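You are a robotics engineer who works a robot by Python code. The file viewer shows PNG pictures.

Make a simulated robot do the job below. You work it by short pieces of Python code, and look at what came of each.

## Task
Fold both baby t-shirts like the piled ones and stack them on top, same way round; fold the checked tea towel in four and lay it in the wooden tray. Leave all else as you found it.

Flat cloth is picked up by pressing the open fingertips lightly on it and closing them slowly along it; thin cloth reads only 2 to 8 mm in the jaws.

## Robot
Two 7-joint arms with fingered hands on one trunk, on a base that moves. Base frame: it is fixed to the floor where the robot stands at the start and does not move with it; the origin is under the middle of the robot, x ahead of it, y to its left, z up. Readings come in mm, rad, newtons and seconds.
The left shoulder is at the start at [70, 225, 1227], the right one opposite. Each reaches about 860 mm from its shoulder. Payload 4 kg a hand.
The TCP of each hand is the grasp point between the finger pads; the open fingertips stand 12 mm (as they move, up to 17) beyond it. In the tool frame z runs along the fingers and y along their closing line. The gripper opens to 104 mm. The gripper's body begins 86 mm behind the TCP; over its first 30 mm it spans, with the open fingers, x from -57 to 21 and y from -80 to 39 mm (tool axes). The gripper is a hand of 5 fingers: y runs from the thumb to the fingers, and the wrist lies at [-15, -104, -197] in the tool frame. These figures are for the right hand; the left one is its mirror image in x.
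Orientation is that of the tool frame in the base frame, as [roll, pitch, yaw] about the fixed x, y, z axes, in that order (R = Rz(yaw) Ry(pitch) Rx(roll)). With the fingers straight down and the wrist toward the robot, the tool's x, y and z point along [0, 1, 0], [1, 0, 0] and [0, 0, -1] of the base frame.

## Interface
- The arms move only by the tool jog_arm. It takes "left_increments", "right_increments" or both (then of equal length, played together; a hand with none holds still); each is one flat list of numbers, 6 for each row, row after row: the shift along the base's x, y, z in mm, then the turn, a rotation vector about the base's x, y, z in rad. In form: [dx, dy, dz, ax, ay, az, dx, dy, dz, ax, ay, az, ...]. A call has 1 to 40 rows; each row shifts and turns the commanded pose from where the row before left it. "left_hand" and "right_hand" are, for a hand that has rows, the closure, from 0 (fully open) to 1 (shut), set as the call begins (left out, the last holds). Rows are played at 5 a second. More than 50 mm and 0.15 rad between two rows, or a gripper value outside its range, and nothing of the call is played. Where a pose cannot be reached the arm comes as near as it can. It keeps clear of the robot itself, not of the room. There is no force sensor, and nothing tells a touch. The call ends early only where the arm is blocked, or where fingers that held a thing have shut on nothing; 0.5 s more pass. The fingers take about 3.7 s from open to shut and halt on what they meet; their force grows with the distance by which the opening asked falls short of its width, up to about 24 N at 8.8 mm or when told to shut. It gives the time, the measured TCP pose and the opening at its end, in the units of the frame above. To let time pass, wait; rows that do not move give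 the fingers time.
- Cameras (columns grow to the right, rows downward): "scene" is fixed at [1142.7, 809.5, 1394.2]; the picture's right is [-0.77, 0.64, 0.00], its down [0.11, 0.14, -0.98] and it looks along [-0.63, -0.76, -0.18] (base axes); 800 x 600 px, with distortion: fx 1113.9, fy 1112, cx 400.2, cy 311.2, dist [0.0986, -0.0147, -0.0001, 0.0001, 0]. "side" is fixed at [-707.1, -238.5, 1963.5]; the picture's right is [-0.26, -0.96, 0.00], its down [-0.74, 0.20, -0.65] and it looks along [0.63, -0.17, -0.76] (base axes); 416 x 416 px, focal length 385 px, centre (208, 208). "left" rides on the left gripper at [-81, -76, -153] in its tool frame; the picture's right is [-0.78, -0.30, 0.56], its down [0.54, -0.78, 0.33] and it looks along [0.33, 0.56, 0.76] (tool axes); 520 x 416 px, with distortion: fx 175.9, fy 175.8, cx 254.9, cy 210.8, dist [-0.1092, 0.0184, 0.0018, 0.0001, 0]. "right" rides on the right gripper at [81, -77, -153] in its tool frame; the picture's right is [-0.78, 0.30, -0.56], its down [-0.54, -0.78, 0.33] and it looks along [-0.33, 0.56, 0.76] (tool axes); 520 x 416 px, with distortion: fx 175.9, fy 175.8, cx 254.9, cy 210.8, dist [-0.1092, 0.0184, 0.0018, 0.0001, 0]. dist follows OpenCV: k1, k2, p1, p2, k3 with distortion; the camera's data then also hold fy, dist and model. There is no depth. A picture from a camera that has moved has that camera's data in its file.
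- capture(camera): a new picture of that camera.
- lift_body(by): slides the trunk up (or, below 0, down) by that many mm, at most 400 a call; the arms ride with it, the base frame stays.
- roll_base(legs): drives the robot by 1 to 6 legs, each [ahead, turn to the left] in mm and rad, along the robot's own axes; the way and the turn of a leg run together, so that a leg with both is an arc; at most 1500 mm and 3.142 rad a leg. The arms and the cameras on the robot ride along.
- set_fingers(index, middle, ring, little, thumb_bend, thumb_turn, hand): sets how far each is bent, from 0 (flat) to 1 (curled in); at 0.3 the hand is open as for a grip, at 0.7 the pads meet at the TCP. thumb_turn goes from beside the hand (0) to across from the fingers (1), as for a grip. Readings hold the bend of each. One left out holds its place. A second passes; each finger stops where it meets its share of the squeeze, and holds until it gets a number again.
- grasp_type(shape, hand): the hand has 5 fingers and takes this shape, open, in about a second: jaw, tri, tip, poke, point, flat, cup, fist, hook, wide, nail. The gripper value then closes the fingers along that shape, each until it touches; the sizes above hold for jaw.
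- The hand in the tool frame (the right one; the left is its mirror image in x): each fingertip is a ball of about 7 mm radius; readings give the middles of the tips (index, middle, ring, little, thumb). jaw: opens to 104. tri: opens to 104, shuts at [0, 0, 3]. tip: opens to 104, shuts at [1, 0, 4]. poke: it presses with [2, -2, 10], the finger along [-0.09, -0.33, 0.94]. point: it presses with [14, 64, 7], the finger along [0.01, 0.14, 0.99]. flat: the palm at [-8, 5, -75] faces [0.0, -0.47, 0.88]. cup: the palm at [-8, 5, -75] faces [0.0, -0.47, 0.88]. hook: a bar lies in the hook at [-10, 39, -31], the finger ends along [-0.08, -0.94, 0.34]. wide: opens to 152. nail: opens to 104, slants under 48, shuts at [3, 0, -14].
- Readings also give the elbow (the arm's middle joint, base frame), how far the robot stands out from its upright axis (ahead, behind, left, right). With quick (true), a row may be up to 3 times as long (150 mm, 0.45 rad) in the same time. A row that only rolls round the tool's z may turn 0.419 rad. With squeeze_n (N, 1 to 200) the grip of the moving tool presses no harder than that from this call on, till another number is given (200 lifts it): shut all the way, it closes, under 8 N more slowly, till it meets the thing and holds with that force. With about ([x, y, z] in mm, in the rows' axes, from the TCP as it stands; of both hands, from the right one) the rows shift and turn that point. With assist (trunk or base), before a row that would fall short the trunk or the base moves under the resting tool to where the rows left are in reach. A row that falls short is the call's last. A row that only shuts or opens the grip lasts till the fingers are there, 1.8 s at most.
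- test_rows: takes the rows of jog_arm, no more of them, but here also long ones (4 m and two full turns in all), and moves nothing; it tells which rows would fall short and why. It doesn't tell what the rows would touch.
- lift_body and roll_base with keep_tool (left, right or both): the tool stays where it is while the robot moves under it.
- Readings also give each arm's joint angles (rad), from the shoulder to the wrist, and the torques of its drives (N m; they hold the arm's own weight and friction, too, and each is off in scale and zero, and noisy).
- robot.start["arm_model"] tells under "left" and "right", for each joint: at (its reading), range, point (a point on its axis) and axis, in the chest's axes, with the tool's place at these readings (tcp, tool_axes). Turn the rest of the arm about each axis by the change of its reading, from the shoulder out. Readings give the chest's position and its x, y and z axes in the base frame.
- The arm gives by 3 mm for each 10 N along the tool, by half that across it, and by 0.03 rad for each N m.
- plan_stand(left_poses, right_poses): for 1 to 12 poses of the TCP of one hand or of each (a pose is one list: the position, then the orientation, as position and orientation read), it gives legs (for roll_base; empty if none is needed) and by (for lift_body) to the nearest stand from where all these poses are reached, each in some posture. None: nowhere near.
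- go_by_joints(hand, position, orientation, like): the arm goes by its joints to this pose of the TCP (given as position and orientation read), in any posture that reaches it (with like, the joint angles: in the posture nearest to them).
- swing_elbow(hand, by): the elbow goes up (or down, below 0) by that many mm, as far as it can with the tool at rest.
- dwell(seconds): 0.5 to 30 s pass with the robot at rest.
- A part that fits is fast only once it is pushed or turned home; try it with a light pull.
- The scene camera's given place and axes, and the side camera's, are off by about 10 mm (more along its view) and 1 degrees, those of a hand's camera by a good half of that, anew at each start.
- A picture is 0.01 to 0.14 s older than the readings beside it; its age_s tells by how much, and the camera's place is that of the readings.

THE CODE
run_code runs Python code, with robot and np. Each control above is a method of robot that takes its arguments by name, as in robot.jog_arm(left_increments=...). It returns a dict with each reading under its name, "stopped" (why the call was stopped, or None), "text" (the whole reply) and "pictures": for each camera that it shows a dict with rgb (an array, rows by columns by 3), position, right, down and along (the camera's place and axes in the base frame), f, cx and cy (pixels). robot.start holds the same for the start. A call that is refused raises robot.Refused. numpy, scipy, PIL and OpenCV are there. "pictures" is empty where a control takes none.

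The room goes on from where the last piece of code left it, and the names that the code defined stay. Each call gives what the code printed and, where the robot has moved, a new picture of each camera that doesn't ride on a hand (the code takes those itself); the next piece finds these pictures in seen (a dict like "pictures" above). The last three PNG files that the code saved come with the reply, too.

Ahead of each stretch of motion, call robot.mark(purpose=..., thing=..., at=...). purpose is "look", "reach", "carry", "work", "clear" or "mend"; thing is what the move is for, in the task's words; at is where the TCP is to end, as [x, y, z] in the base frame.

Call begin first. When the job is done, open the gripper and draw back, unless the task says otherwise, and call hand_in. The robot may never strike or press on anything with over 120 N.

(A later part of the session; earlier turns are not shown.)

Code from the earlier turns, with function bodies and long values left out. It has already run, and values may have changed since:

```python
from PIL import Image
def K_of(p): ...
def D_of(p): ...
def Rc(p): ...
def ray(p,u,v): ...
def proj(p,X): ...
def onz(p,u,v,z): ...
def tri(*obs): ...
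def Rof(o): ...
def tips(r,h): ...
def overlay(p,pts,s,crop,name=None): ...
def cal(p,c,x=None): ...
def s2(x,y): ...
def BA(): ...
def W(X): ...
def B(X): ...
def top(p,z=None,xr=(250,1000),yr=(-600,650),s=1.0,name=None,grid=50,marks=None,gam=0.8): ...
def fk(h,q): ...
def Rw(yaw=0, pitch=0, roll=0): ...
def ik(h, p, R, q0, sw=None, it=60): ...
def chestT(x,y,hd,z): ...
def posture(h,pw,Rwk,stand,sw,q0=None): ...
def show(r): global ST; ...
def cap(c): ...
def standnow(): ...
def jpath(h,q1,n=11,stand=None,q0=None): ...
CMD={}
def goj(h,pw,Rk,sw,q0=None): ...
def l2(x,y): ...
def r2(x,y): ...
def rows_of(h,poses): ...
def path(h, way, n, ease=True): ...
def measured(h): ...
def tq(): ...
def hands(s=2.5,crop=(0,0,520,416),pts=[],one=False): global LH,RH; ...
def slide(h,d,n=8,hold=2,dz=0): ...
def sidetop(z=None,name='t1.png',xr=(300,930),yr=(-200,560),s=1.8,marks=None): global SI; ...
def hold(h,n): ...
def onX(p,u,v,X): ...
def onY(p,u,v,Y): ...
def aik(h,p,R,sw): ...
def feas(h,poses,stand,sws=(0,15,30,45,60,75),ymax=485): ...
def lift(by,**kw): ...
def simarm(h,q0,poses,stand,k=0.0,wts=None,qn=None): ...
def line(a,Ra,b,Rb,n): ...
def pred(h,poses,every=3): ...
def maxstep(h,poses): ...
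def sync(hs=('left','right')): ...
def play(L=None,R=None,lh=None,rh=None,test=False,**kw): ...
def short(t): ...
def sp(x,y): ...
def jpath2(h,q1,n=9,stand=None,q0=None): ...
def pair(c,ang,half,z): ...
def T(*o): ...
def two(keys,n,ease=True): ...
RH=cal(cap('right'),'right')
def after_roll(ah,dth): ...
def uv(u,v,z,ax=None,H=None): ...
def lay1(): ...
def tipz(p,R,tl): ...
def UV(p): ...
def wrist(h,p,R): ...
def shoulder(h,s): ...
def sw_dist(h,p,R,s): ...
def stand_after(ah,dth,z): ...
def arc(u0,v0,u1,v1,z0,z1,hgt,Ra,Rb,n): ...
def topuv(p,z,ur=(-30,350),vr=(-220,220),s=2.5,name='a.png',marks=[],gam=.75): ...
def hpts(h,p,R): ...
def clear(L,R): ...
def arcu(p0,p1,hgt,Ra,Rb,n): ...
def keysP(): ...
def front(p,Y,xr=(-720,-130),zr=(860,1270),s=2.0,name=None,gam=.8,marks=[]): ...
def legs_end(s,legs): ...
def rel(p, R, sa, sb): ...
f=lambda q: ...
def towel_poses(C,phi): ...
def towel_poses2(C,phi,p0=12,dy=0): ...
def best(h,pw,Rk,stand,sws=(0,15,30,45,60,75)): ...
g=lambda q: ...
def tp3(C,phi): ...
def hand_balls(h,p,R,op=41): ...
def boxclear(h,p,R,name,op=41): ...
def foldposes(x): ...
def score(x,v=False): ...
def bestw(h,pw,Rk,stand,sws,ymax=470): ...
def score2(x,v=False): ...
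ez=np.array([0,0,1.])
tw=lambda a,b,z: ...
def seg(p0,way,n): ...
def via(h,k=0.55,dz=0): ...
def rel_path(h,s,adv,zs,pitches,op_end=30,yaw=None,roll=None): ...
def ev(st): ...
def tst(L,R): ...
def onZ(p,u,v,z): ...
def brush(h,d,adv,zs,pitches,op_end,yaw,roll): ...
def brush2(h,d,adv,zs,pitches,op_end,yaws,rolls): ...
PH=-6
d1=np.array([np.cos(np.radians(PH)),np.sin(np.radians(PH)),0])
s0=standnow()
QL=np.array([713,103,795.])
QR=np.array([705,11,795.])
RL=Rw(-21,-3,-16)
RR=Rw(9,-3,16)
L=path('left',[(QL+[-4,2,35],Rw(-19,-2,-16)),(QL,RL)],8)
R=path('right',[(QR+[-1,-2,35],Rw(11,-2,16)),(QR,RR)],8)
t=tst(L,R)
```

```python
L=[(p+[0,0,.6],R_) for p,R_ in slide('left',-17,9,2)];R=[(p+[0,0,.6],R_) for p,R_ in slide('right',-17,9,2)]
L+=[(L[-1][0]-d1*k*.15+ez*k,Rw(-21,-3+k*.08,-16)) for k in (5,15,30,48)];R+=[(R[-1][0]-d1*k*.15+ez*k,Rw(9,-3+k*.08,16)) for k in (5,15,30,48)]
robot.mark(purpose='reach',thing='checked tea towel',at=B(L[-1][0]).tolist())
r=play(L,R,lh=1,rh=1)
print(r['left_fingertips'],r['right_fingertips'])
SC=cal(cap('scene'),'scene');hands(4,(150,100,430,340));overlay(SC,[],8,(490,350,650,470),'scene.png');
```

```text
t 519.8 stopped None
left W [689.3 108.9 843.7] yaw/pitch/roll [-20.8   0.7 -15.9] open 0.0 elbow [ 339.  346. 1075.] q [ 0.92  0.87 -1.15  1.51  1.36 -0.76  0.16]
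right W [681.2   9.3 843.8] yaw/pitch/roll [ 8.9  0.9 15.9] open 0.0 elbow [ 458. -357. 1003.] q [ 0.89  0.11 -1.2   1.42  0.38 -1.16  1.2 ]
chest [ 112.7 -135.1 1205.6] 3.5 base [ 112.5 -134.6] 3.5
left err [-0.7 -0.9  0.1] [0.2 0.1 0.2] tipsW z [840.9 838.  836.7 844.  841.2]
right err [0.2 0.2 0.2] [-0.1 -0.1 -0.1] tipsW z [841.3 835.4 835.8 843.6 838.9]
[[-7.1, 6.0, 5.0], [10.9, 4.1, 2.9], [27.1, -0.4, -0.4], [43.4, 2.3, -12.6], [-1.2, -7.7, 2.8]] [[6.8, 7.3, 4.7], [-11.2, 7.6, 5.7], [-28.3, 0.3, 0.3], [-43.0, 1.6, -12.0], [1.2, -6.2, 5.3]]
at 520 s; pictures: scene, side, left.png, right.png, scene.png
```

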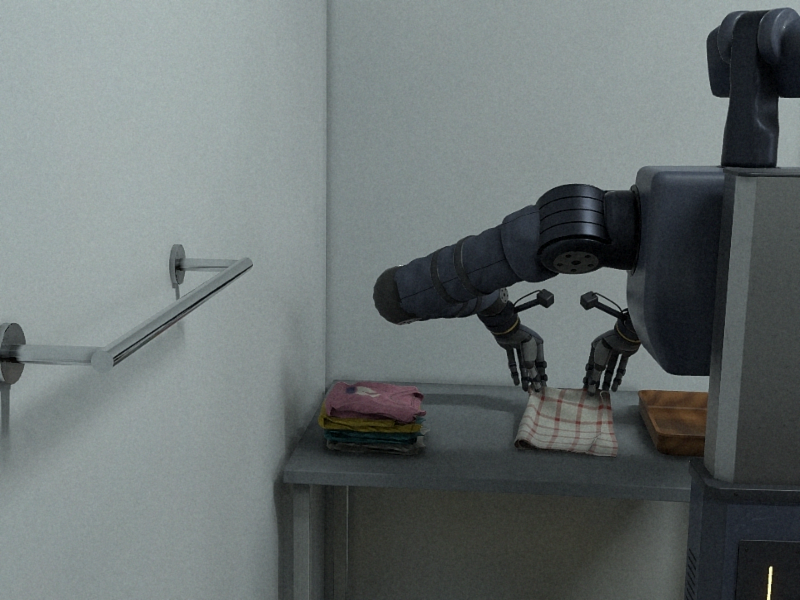

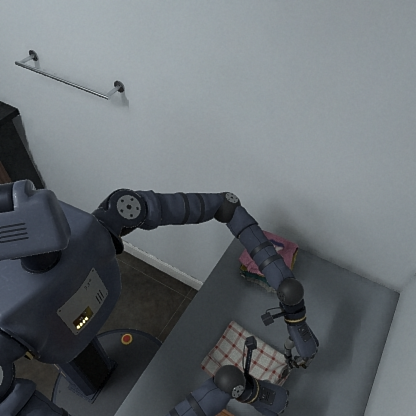

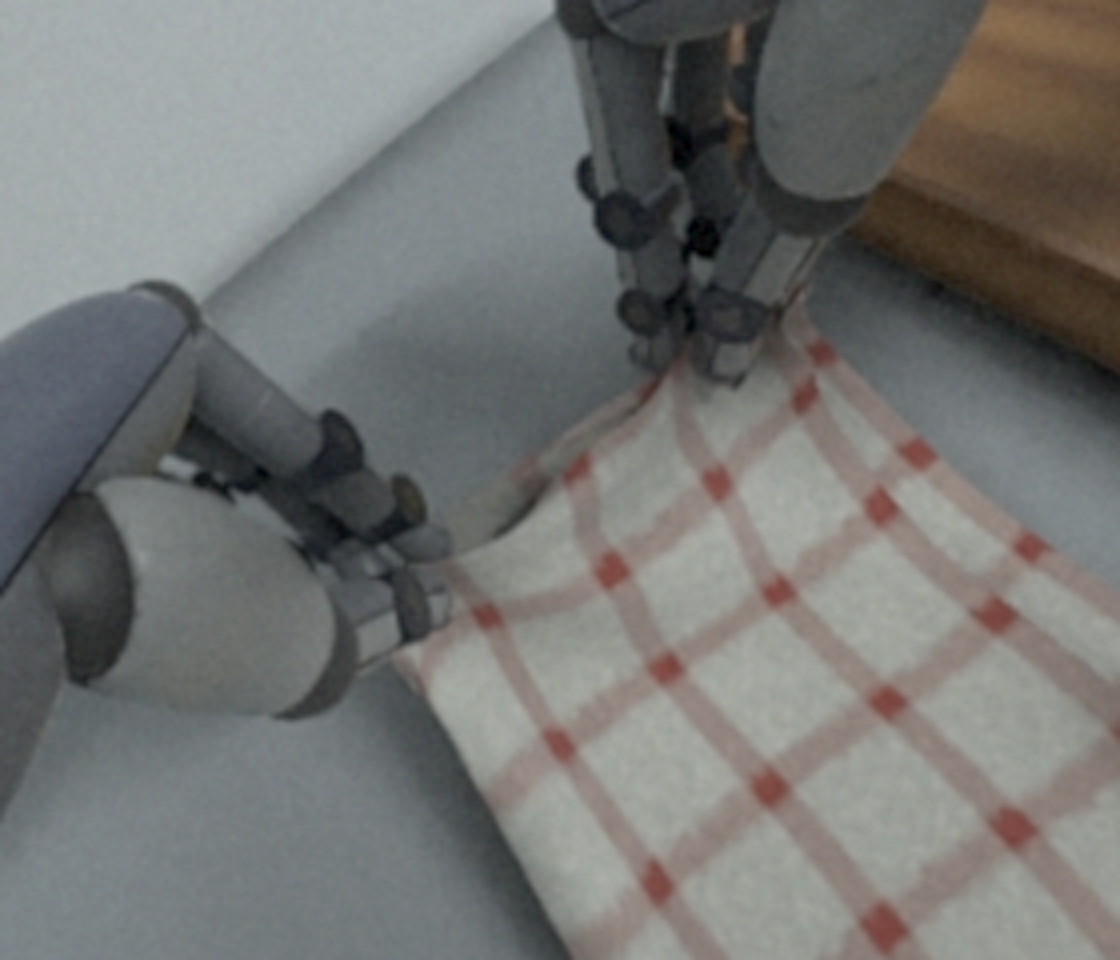

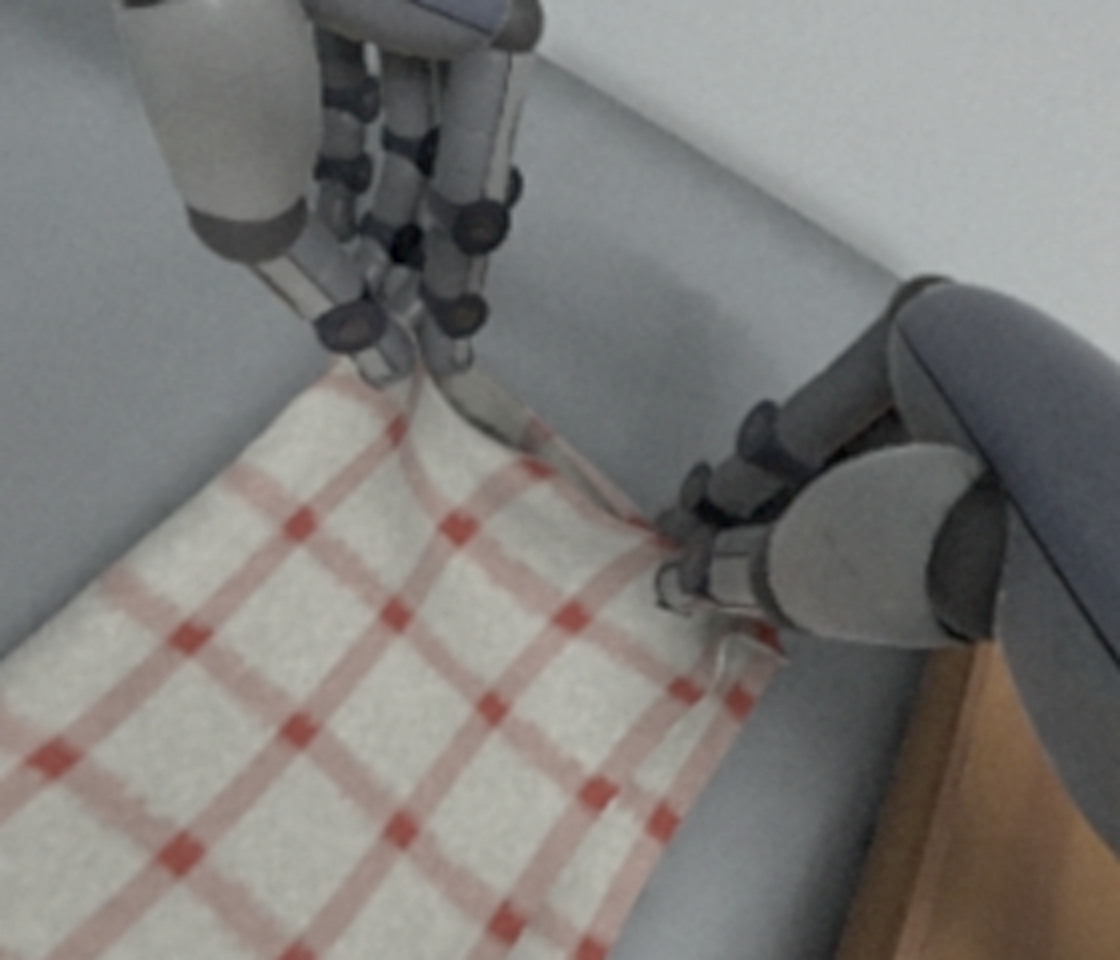

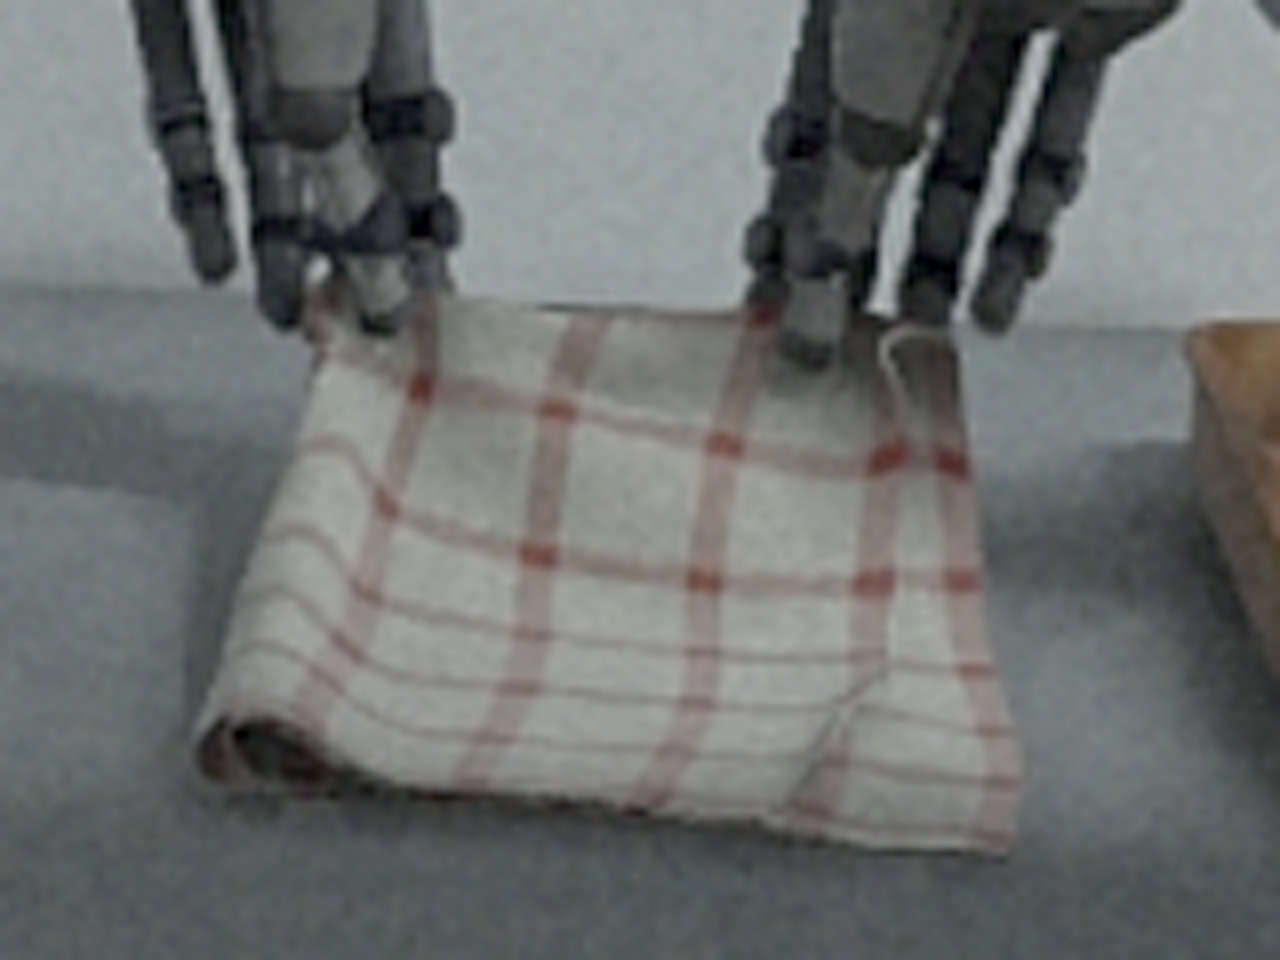

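```python
fl=lambda u,v:(150+u/4-.5,100+v/4-.5);fr=lambda u,v:(80+u/4-.5,100+v/4-.5)
print('base stripe',T((LH,*fl(523,470)),(RH,*fr(540,432))))
print('flap stripe',T((LH,*fl(578,470)),(RH,*fr(537,467))))
print('base stripe R',T((LH,*fl(652,388)),(RH,*fr(636,523))))
a=overlay(LH,[],9,(270,140,380,240));b=overlay(RH,[],9,(215,190,310,290))
Image.fromarray(np.hstack([a,b])).save('hands.png')
```

```text
base stripe (array([695.4,  65.9, 830.2]), [0.8, 0.8])
flap stripe (array([679.8,  58.5, 840.7]), [0.3, 0.3])
base stripe R (array([681.7,  28.7, 840.6]), [0.5, 0.5])
at 520 s; pictures: hands.png
```

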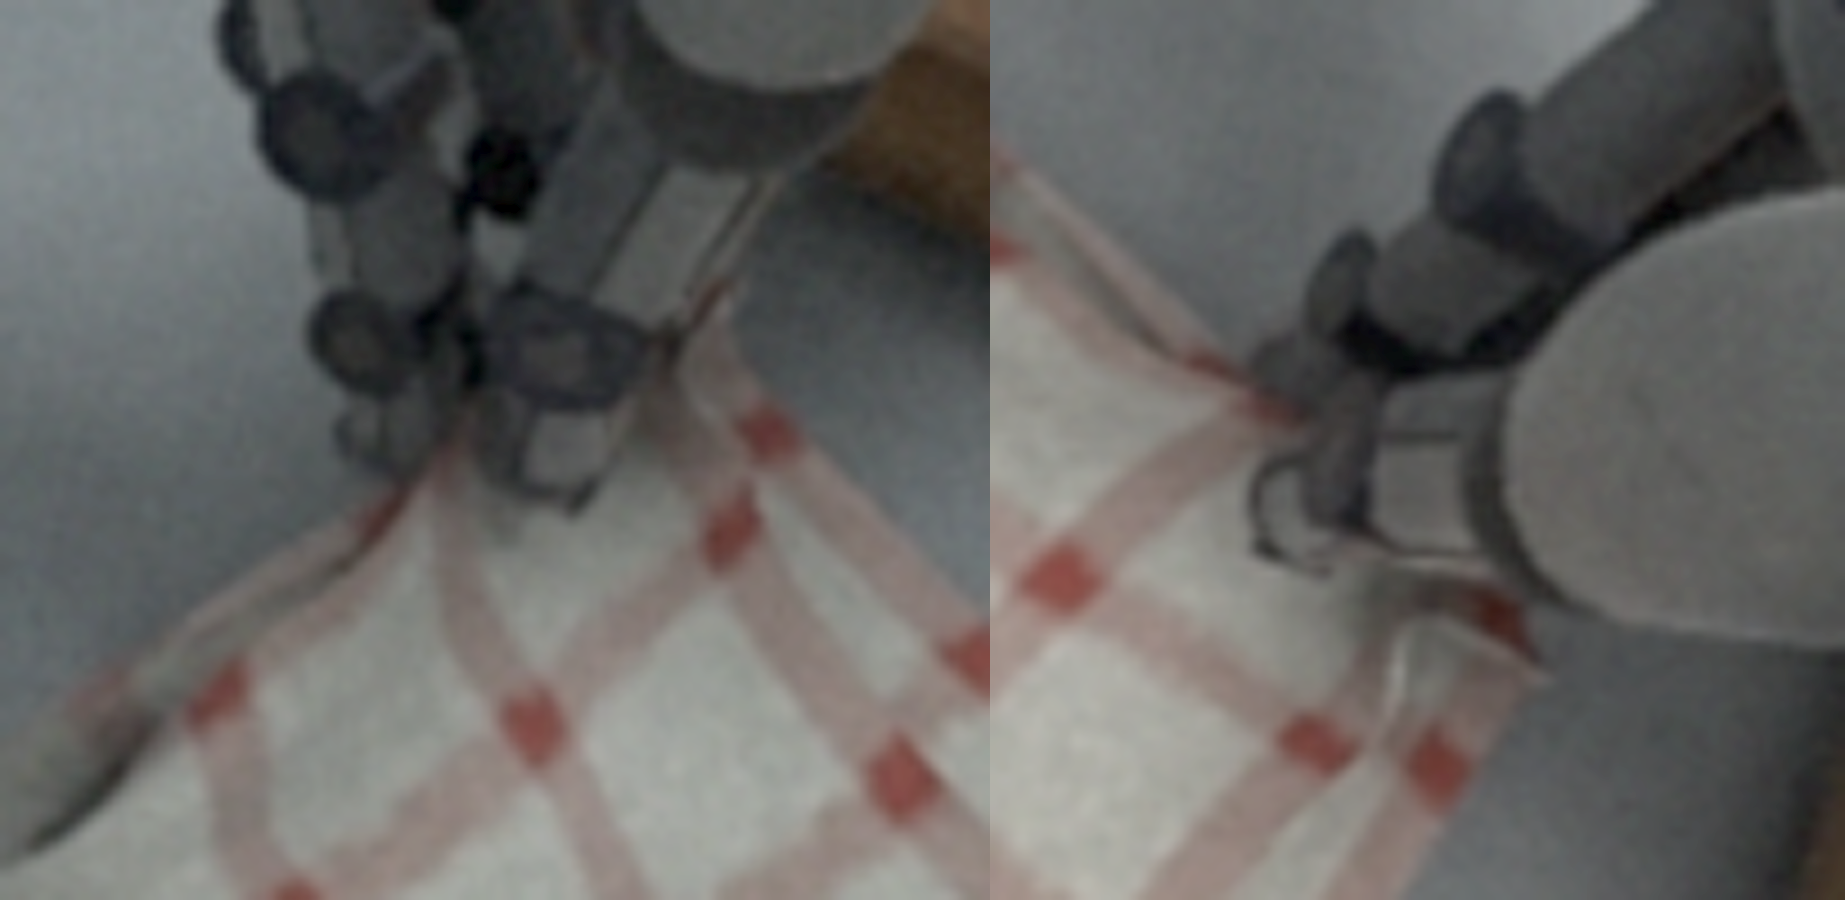

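```python
s0=standnow()
for up in (90,120,140):
    st=s0[:3]+(s0[3]+up,);o={}
    for h,s in(('left',1),('right',-1)):
        ps=[(CMD[h][0]+ez*up,CMD[h][1]),(np.array([555,45+s*50,1085.]),Rw(-5-s*15,4,-s*16)),(np.array([525,-189+s*50,1085.]),Rw(-s*15,0,-s*16)),(np.array([525,-189+s*50,1035.]),Rw(-s*15,0,-s*16)),(np.array([735,-189+s*50,830.]),Rw(-s*15,5,-s*16))]
        o[h]=[(bestw(h,*x,st,(0,15,30,45,60,75)),sw_dist(h,*x,st)) for x in ps]
    print(up,o)
```

```text
90 {'left': [(1.01, 495), (0.29, 320), (0.25, 308), (0.28, 316), (0.62, 568)], 'right': [(0.54, 512), (0.42, 368), (0.04, 248), (0.07, 258), (1.04, 528)]}
120 {'left': [(1.01, 495), (0.3, 324), (0.26, 312), (0.31, 325), (0.58, 583)], 'right': [(0.54, 512), (0.44, 372), (0.06, 253), (0.11, 269), (0.99, 545)]}
140 {'left': [(1.01, 495), (0.32, 329), (0.28, 316), (0.33, 332), (0.54, 595)], 'right': [(0.54, 512), (0.46, 376), (0.07, 258), (0.14, 277), (0.96, 557)]}
at 520 s; pictures: none, as the robot has not moved
```

```python
robot.mark(purpose='carry',thing='checked tea towel',at=B(np.array([530,-139,1085.])).tolist())
lift(130)
keys=[((595,58),-6,50,1035,(-21,0,-16),(9,0,16)),((555,35),-5,50,1086,(-20,-4,-16),(10,-4,16)),((540,-80),-2,50,1090,(-17,-8,-16),(13,-8,16)),((530,-186),0,50,1086,(-15,-8,-16),(15,-8,16))]
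L,R=two(keys,20)
print(clear(L,R).min(),maxstep('left',L),maxstep('right',R));pred('left',L,5);pred('right',R,5);t=tst(L,R);print(t)
SC=cal(cap('scene'),'scene');hands(2)
```

```text
t 522.1 stopped None
left W [690.3 109.  972.6] yaw/pitch/roll [-20.9   0.7 -16.1] open 0.0 elbow [ 339.  345. 1205.] q [ 0.92  0.87 -1.16  1.51  1.36 -0.75  0.15]
right W [681.2   9.3 972.4] yaw/pitch/roll [ 8.9  0.7 15.9] open 0.0 elbow [ 459. -358. 1135.] q [ 0.89  0.11 -1.21  1.42  0.39 -1.15  1.21]
chest [ 113.5 -134.8 1336.1] 3.5 base [ 112.5 -134.6] 3.5
2.0 (np.float64(28.9), np.float64(0.026)) (np.float64(28.7), np.float64(0.026))
    left 4 [ 620.  109. 1017.] E [ 291.  384. 1235.] [ 0.9   1.08 -1.14  1.85  1.28 -0.79  0.36]
    left 9 [ 554.   70. 1087.] E [ 285.  394. 1260.] [ 1.    1.14 -1.1   2.16  1.24 -1.04  0.69]
    left 14 [ 539.  -55. 1090.] E [ 383.  319. 1222.] [ 1.07  0.75 -1.19  2.21  0.99 -1.33  1.12]
    left 19 [ 530. -136. 1086.] E [ 431.  248. 1204.] [ 1.09  0.49 -1.26  2.15  0.85 -1.45  1.31]
    right 4 [ 610.    9. 1017.] E [ 455. -371. 1129.] [ 0.87  0.15 -1.22  1.73  0.36 -1.4   1.32]
    right 9 [ 547.  -29. 1087.] E [ 462. -391. 1142.] [ 0.91  0.21 -1.11  2.04  0.53 -1.69  1.35]
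    right 14 [ 536. -155. 1090.] E [ 421. -513. 1150.] [ 0.81  0.59 -0.93  2.27  0.78 -1.63  1.2 ]
    right 19 [ 530. -236. 1086.] E [ 363. -593. 1178.] [ 0.7   0.89 -0.79  2.36  0.93 -1.46  1.06]
every row is in reach
at 523 s; pictures: scene, side, left.png, right.png
```

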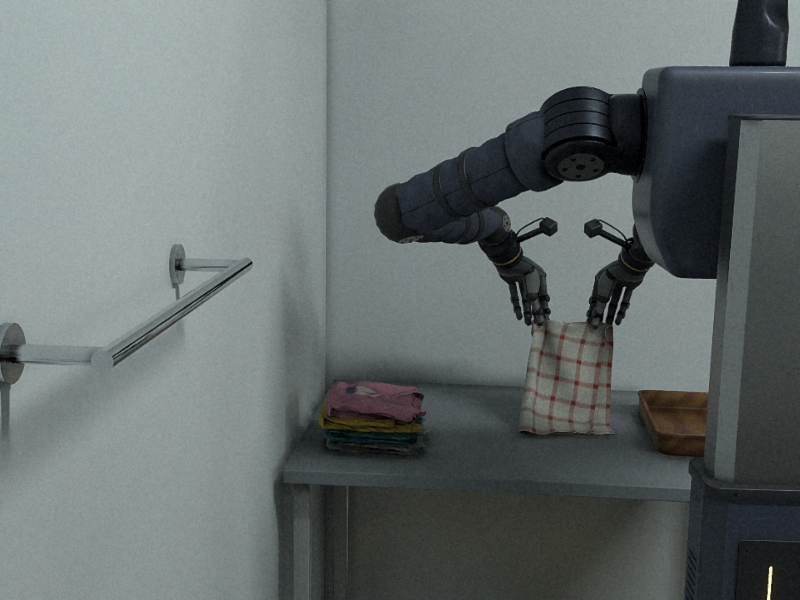

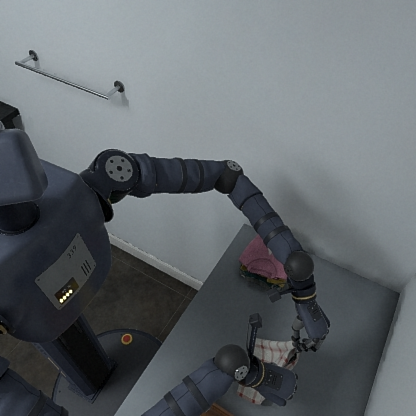

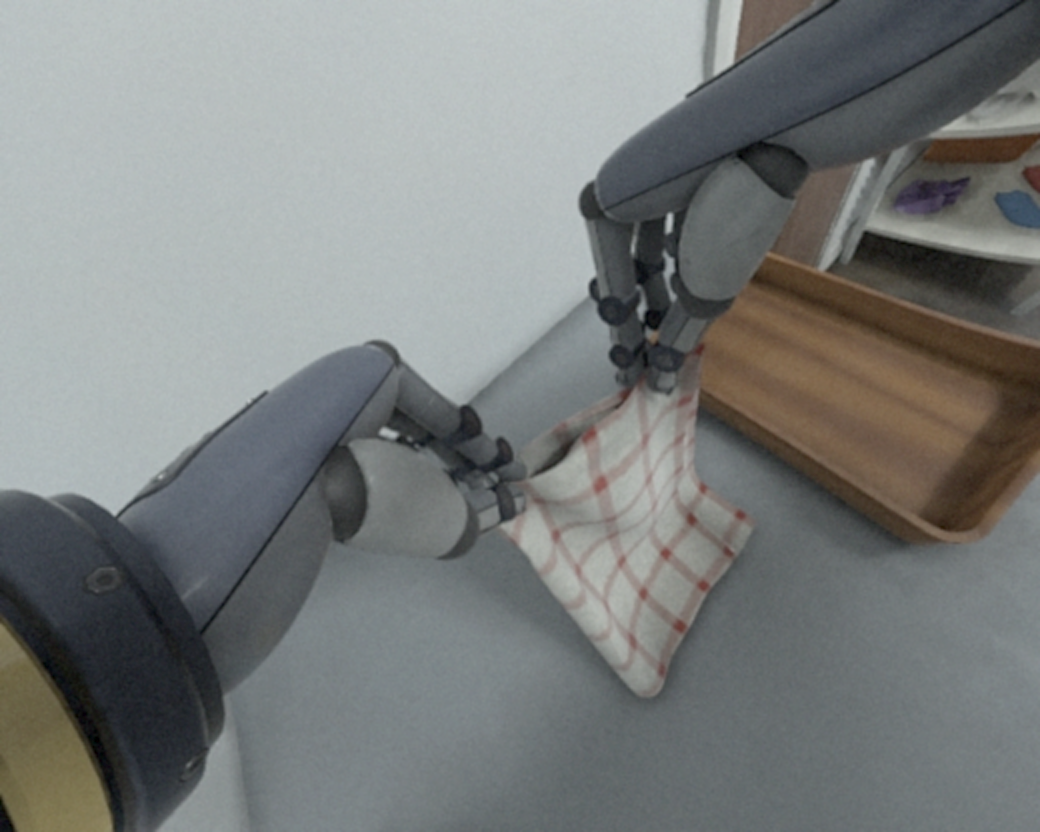

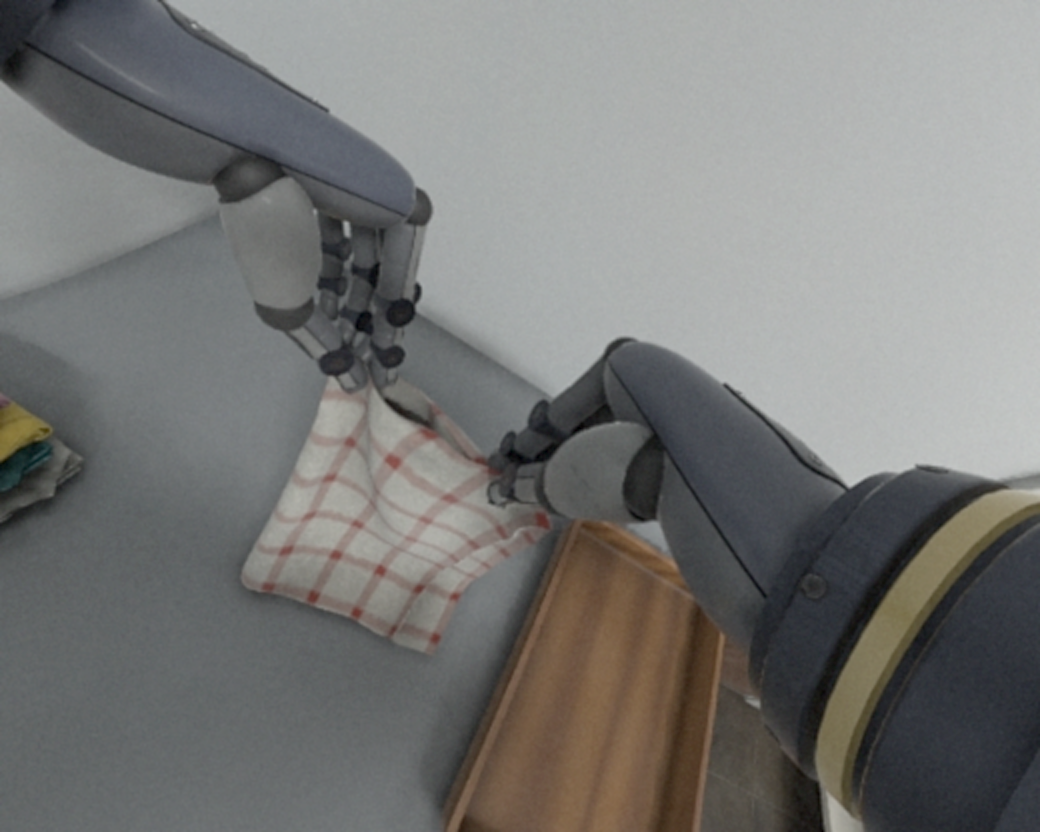

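```python
print(onZ(LH,420,131,0),onZ(LH,507,155,0),onZ(LH,410,136,0))
print('hem',T((LH,330,335),(RH,127,292)),T((LH,370,257),(RH,217,319)))
```

```text
[  883.6 -1409.2     0. ] [  382.4 -1429.5     0. ] [  915.9 -1316.4     0. ]
hem (array([571.1, 118.8, 822.7]), [2.4, 2.4]) (array([604.7, -23.9, 782.5]), [0.4, 0.4])
at 523 s; pictures: none, as the robot has not moved
```

```python
keys=[((645,58),-5,50,1030,(-21,0,-16),(9,0,16)),((595,40),-5,50,1084,(-20,-4,-16),(10,-4,16)),((550,-75),-2,50,1092,(-17,-8,-16.5),(13,-8,16.5)),((532,-187),0,50,1084,(-15,-8,-16.5),(15,-8,16.5))]
L,R=two(keys,22)
print(clear(L,R).min(),maxstep('left',L));t=tst(L,R);print(t)
if 'every row' in t:
    robot.mark(purpose='carry',thing='checked tea towel',at=B(L[-1][0]).tolist())
    r=play(L,R)
    SC=cal(cap('scene'),'scene');hands(2.5)
```

```text
5.0 (np.float64(25.1), np.float64(0.019))
every row is in reach

t 527.8 stopped None
left W [ 531.4 -138.3 1083.9] yaw/pitch/roll [-15.   -8.1 -16.4] open 0.0 elbow [ 431.  248. 1206.] q [ 1.1   0.49 -1.27  2.14  0.85 -1.43  1.31]
right W [ 532.1 -237.4 1083.7] yaw/pitch/roll [14.9 -7.9 16.5] open 0.0 elbow [ 361. -596. 1180.] q [ 0.7   0.9  -0.79  2.35  0.93 -1.43  1.06]
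chest [ 113.2 -135.6 1336.3] 3.5 base [ 112.5 -134.6] 3.5
left err [-0.6 -1.3 -0.1] [0.1 0.1 0. ] tipsW z [1080.  1076.5 1076.8 1083.4 1082.7]
right err [ 0.1 -0.4 -0.3] [ 0.  -0.1 -0.1] tipsW z [1080.1 1074.1 1075.4 1082.8 1079.9]
at 528 s; pictures: scene, side, left.png, right.png
```

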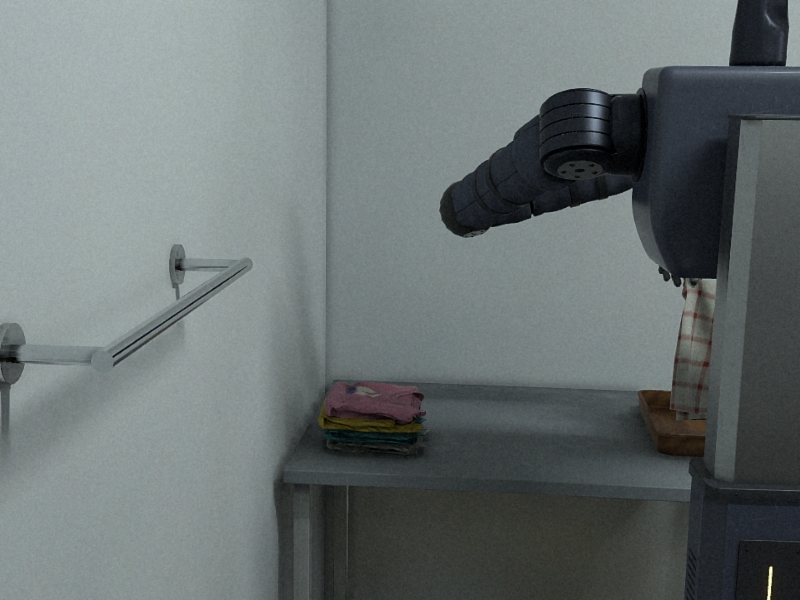

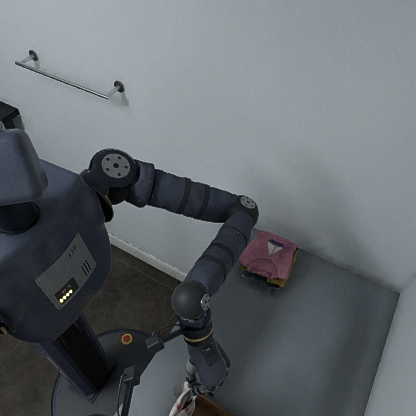

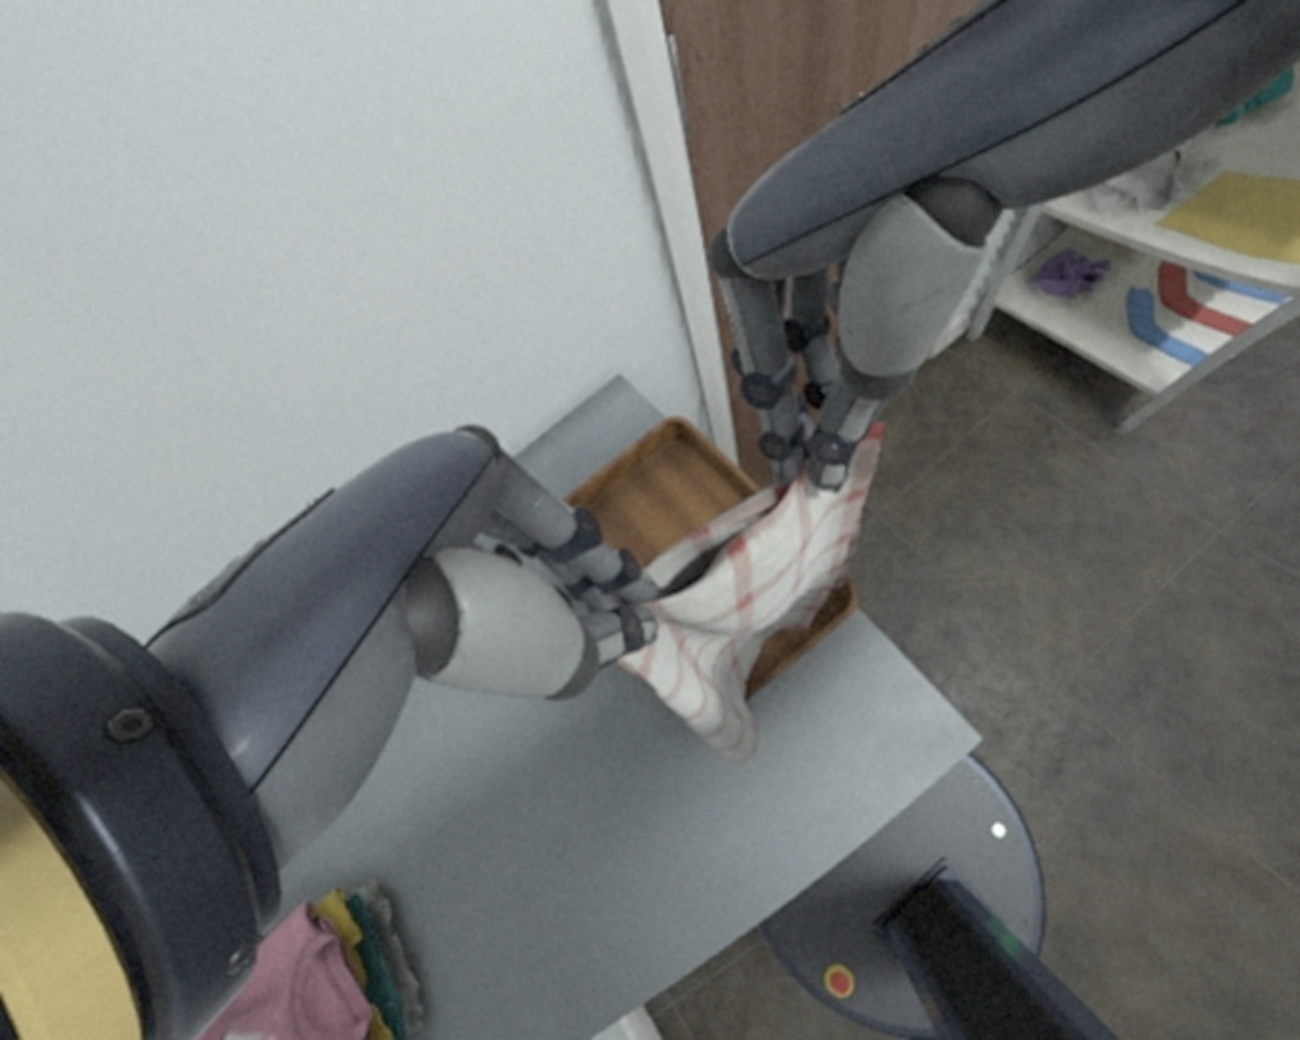

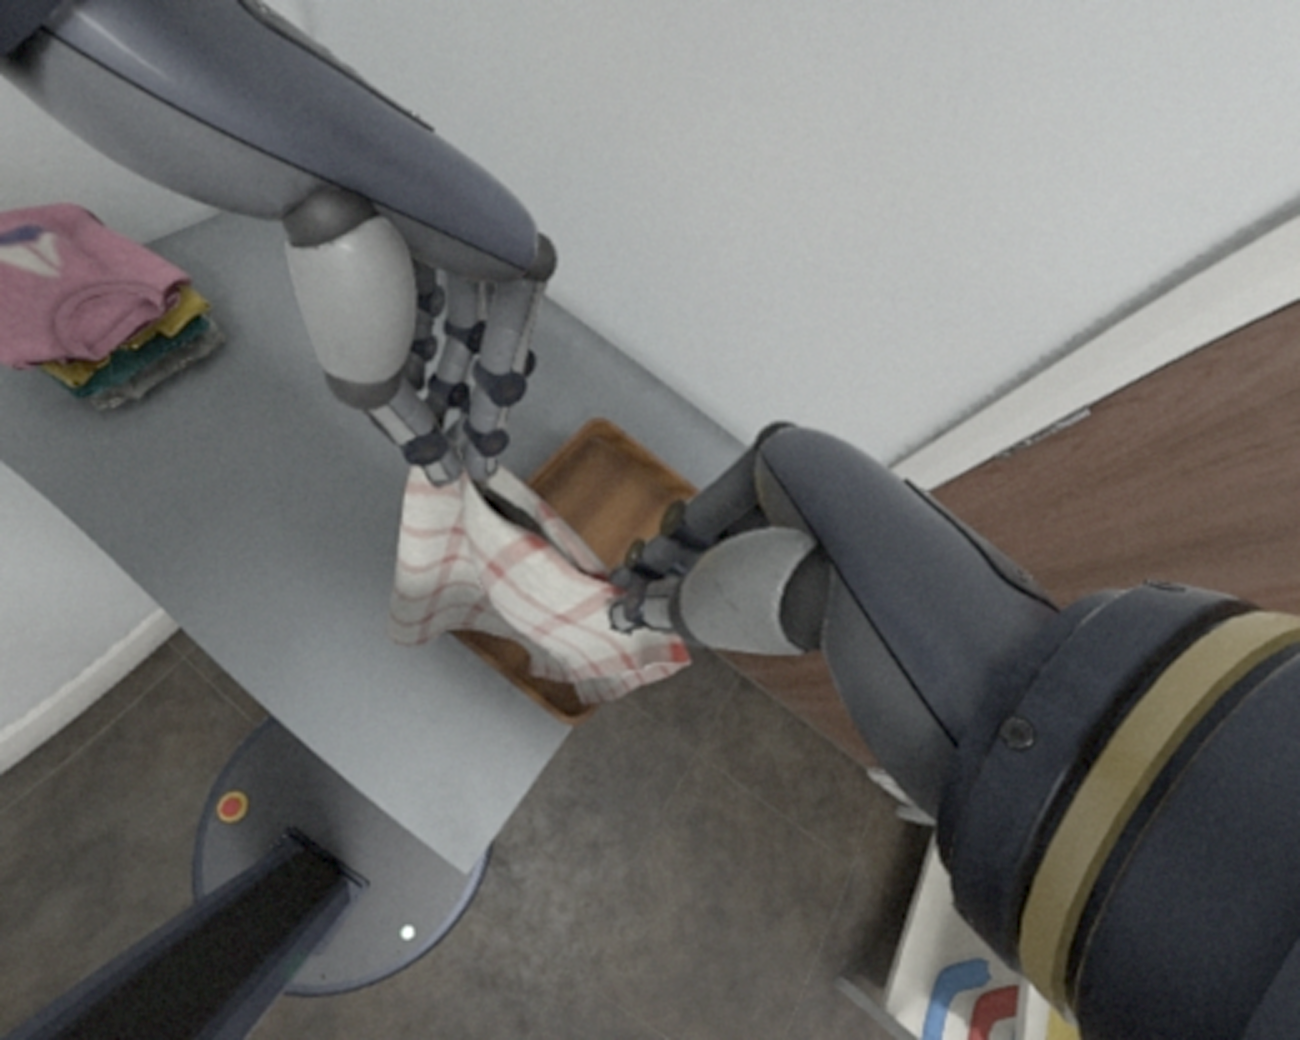

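```python
f=lambda u,v:(u/2.5-.5,v/2.5-.5)
hands(5,(220,170,380,330))
overlay(SC,[],8,(640,270,730,460),'scene.png')
print(T((LH,*f(748,757)),(RH,*f(410,644))))
print(T((LH,*f(846,578)),(RH,*f(588,704))))
print(T((LH,*f(805,626)),(RH,*f(532,676))))
for uv_ in [(671,407),(677,419),(706,419)]: print([onX(SC,*uv_,X)[1:].tolist() for X in (480,530,560)])
a=top(LH,845,(430,640),(-310,-50),3);b=top(RH,845,(430,640),(-310,-50),3)
Image.fromarray(np.hstack([a,b])).save('t1.png')
```

```text
(array([ 447.3, -111.2,  790.3]), [3.8, 3.8])
(array([ 506.5, -276.9,  858.9]), [1.2, 1.2])
(array([ 497.7, -224. ,  849.1]), [2.1, 2.1])
[[-107.8, 869.1], [-116.3, 855.4], [-121.4, 847.1]]
[[-118.9, 848.4], [-127.7, 834.0], [-133.0, 825.5]]
[[-166.8, 850.5], [-176.9, 836.2], [-182.9, 827.6]]
at 529 s; pictures: right.png, scene.png, t1.png
```

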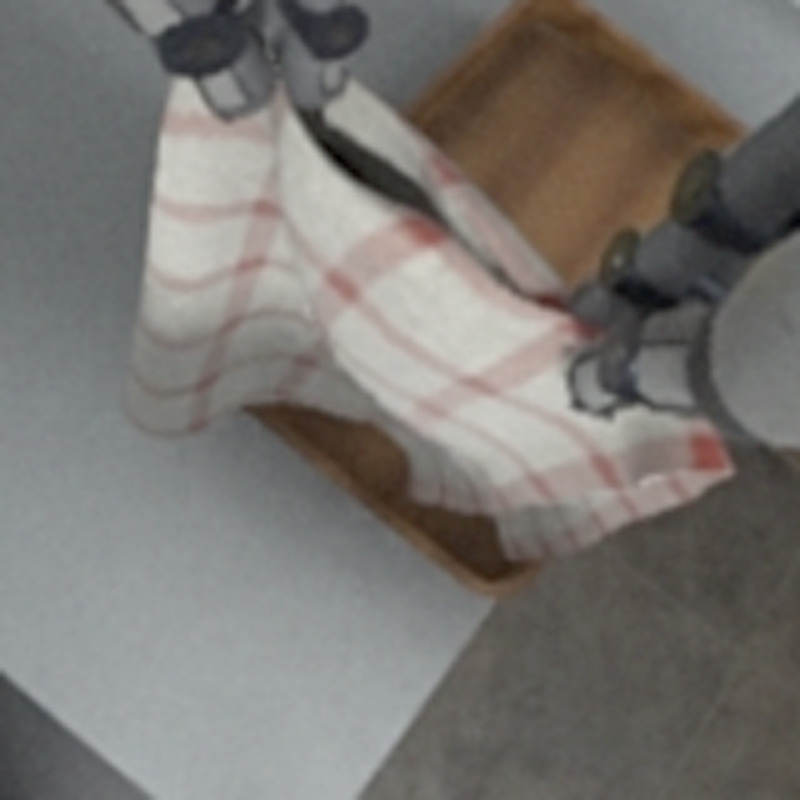

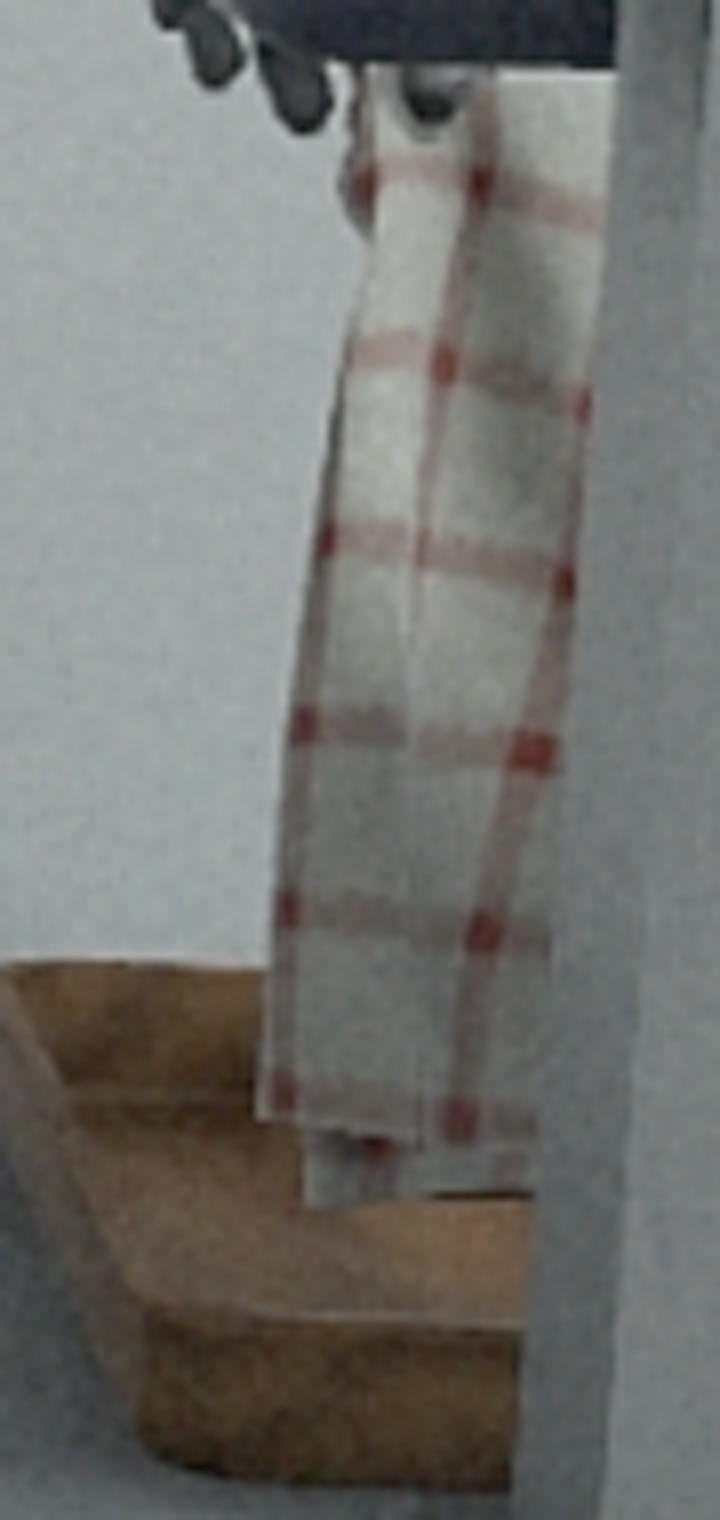

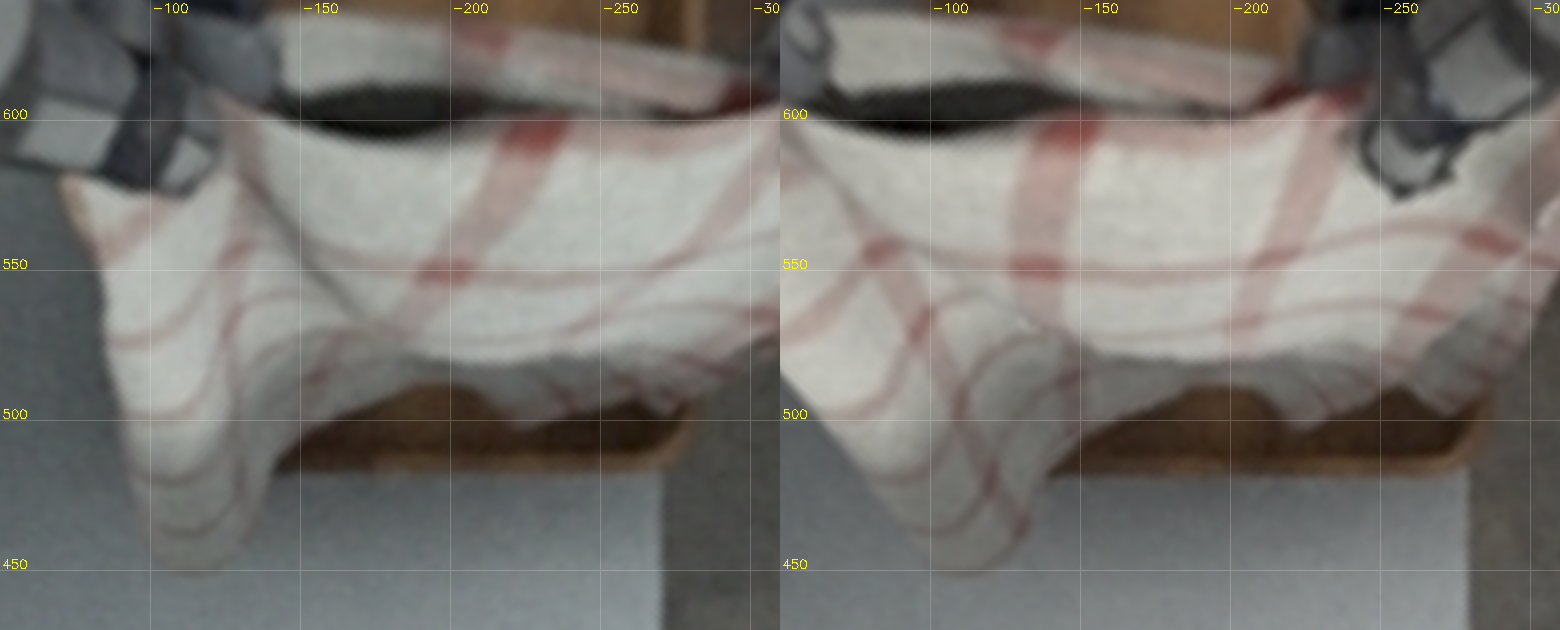

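```python
keys=[((525,-187),0,50,1052,(-15,-8,-16.5),(15,-8,16.5)),((534,-187),0,50,1030,(-15,-8,-16.5),(15,-8,16.5)),((553,-187),0,50,1005,(-15,-7,-16.5),(15,-7,16.5)),((600,-187),0,50,945,(-15,-5,-16.5),(15,-5,16.5))]
L,R=two(keys,12)
print(clear(L,R).min(),maxstep('left',L));t=tst(L,R);print(t)
if 'every row' in t:
    robot.mark(purpose='carry',thing='checked tea towel',at=B(np.array([735,-137,835.])).tolist())
    r=play(L,R)
    SC=cal(cap('scene'),'scene');hands(3,(130,110,460,400))
    a=top(LH,800,(450,700),(-310,-60),3);b=top(RH,800,(450,700),(-310,-60),3)
    Image.fromarray(np.hstack([a,b])).save('t1.png')
```

```text
5.0 (np.float64(17.1), np.float64(0.009))
every row is in reach

t 531.8 stopped None
left W [ 600.4 -138.   944.8] yaw/pitch/roll [-14.8  -5.1 -16.6] open 0.0 elbow [ 405.  235. 1154.] q [ 0.92  0.45 -1.39  1.76  0.63 -1.03  1.15]
right W [ 599.1 -237.5  944.5] yaw/pitch/roll [15.  -5.4 16.3] open 0.0 elbow [ 344. -573. 1137.] q [ 0.54  0.8  -0.93  1.95  0.7  -1.04  0.86]
chest [ 113.4 -135.3 1337. ] 3.5 base [ 112.5 -134.6] 3.5
left err [ 0.4 -1.  -0.2] [-0.1  0.1  0.2] tipsW z [941.2 937.5 937.5 944.3 943.2]
right err [-0.9 -0.5 -0.5] [-0.3  0.4  0. ] tipsW z [941.2 935.2 936.3 943.8 940.4]
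at 532 s; pictures: scene, side, left.png, right.png, t1.png
```

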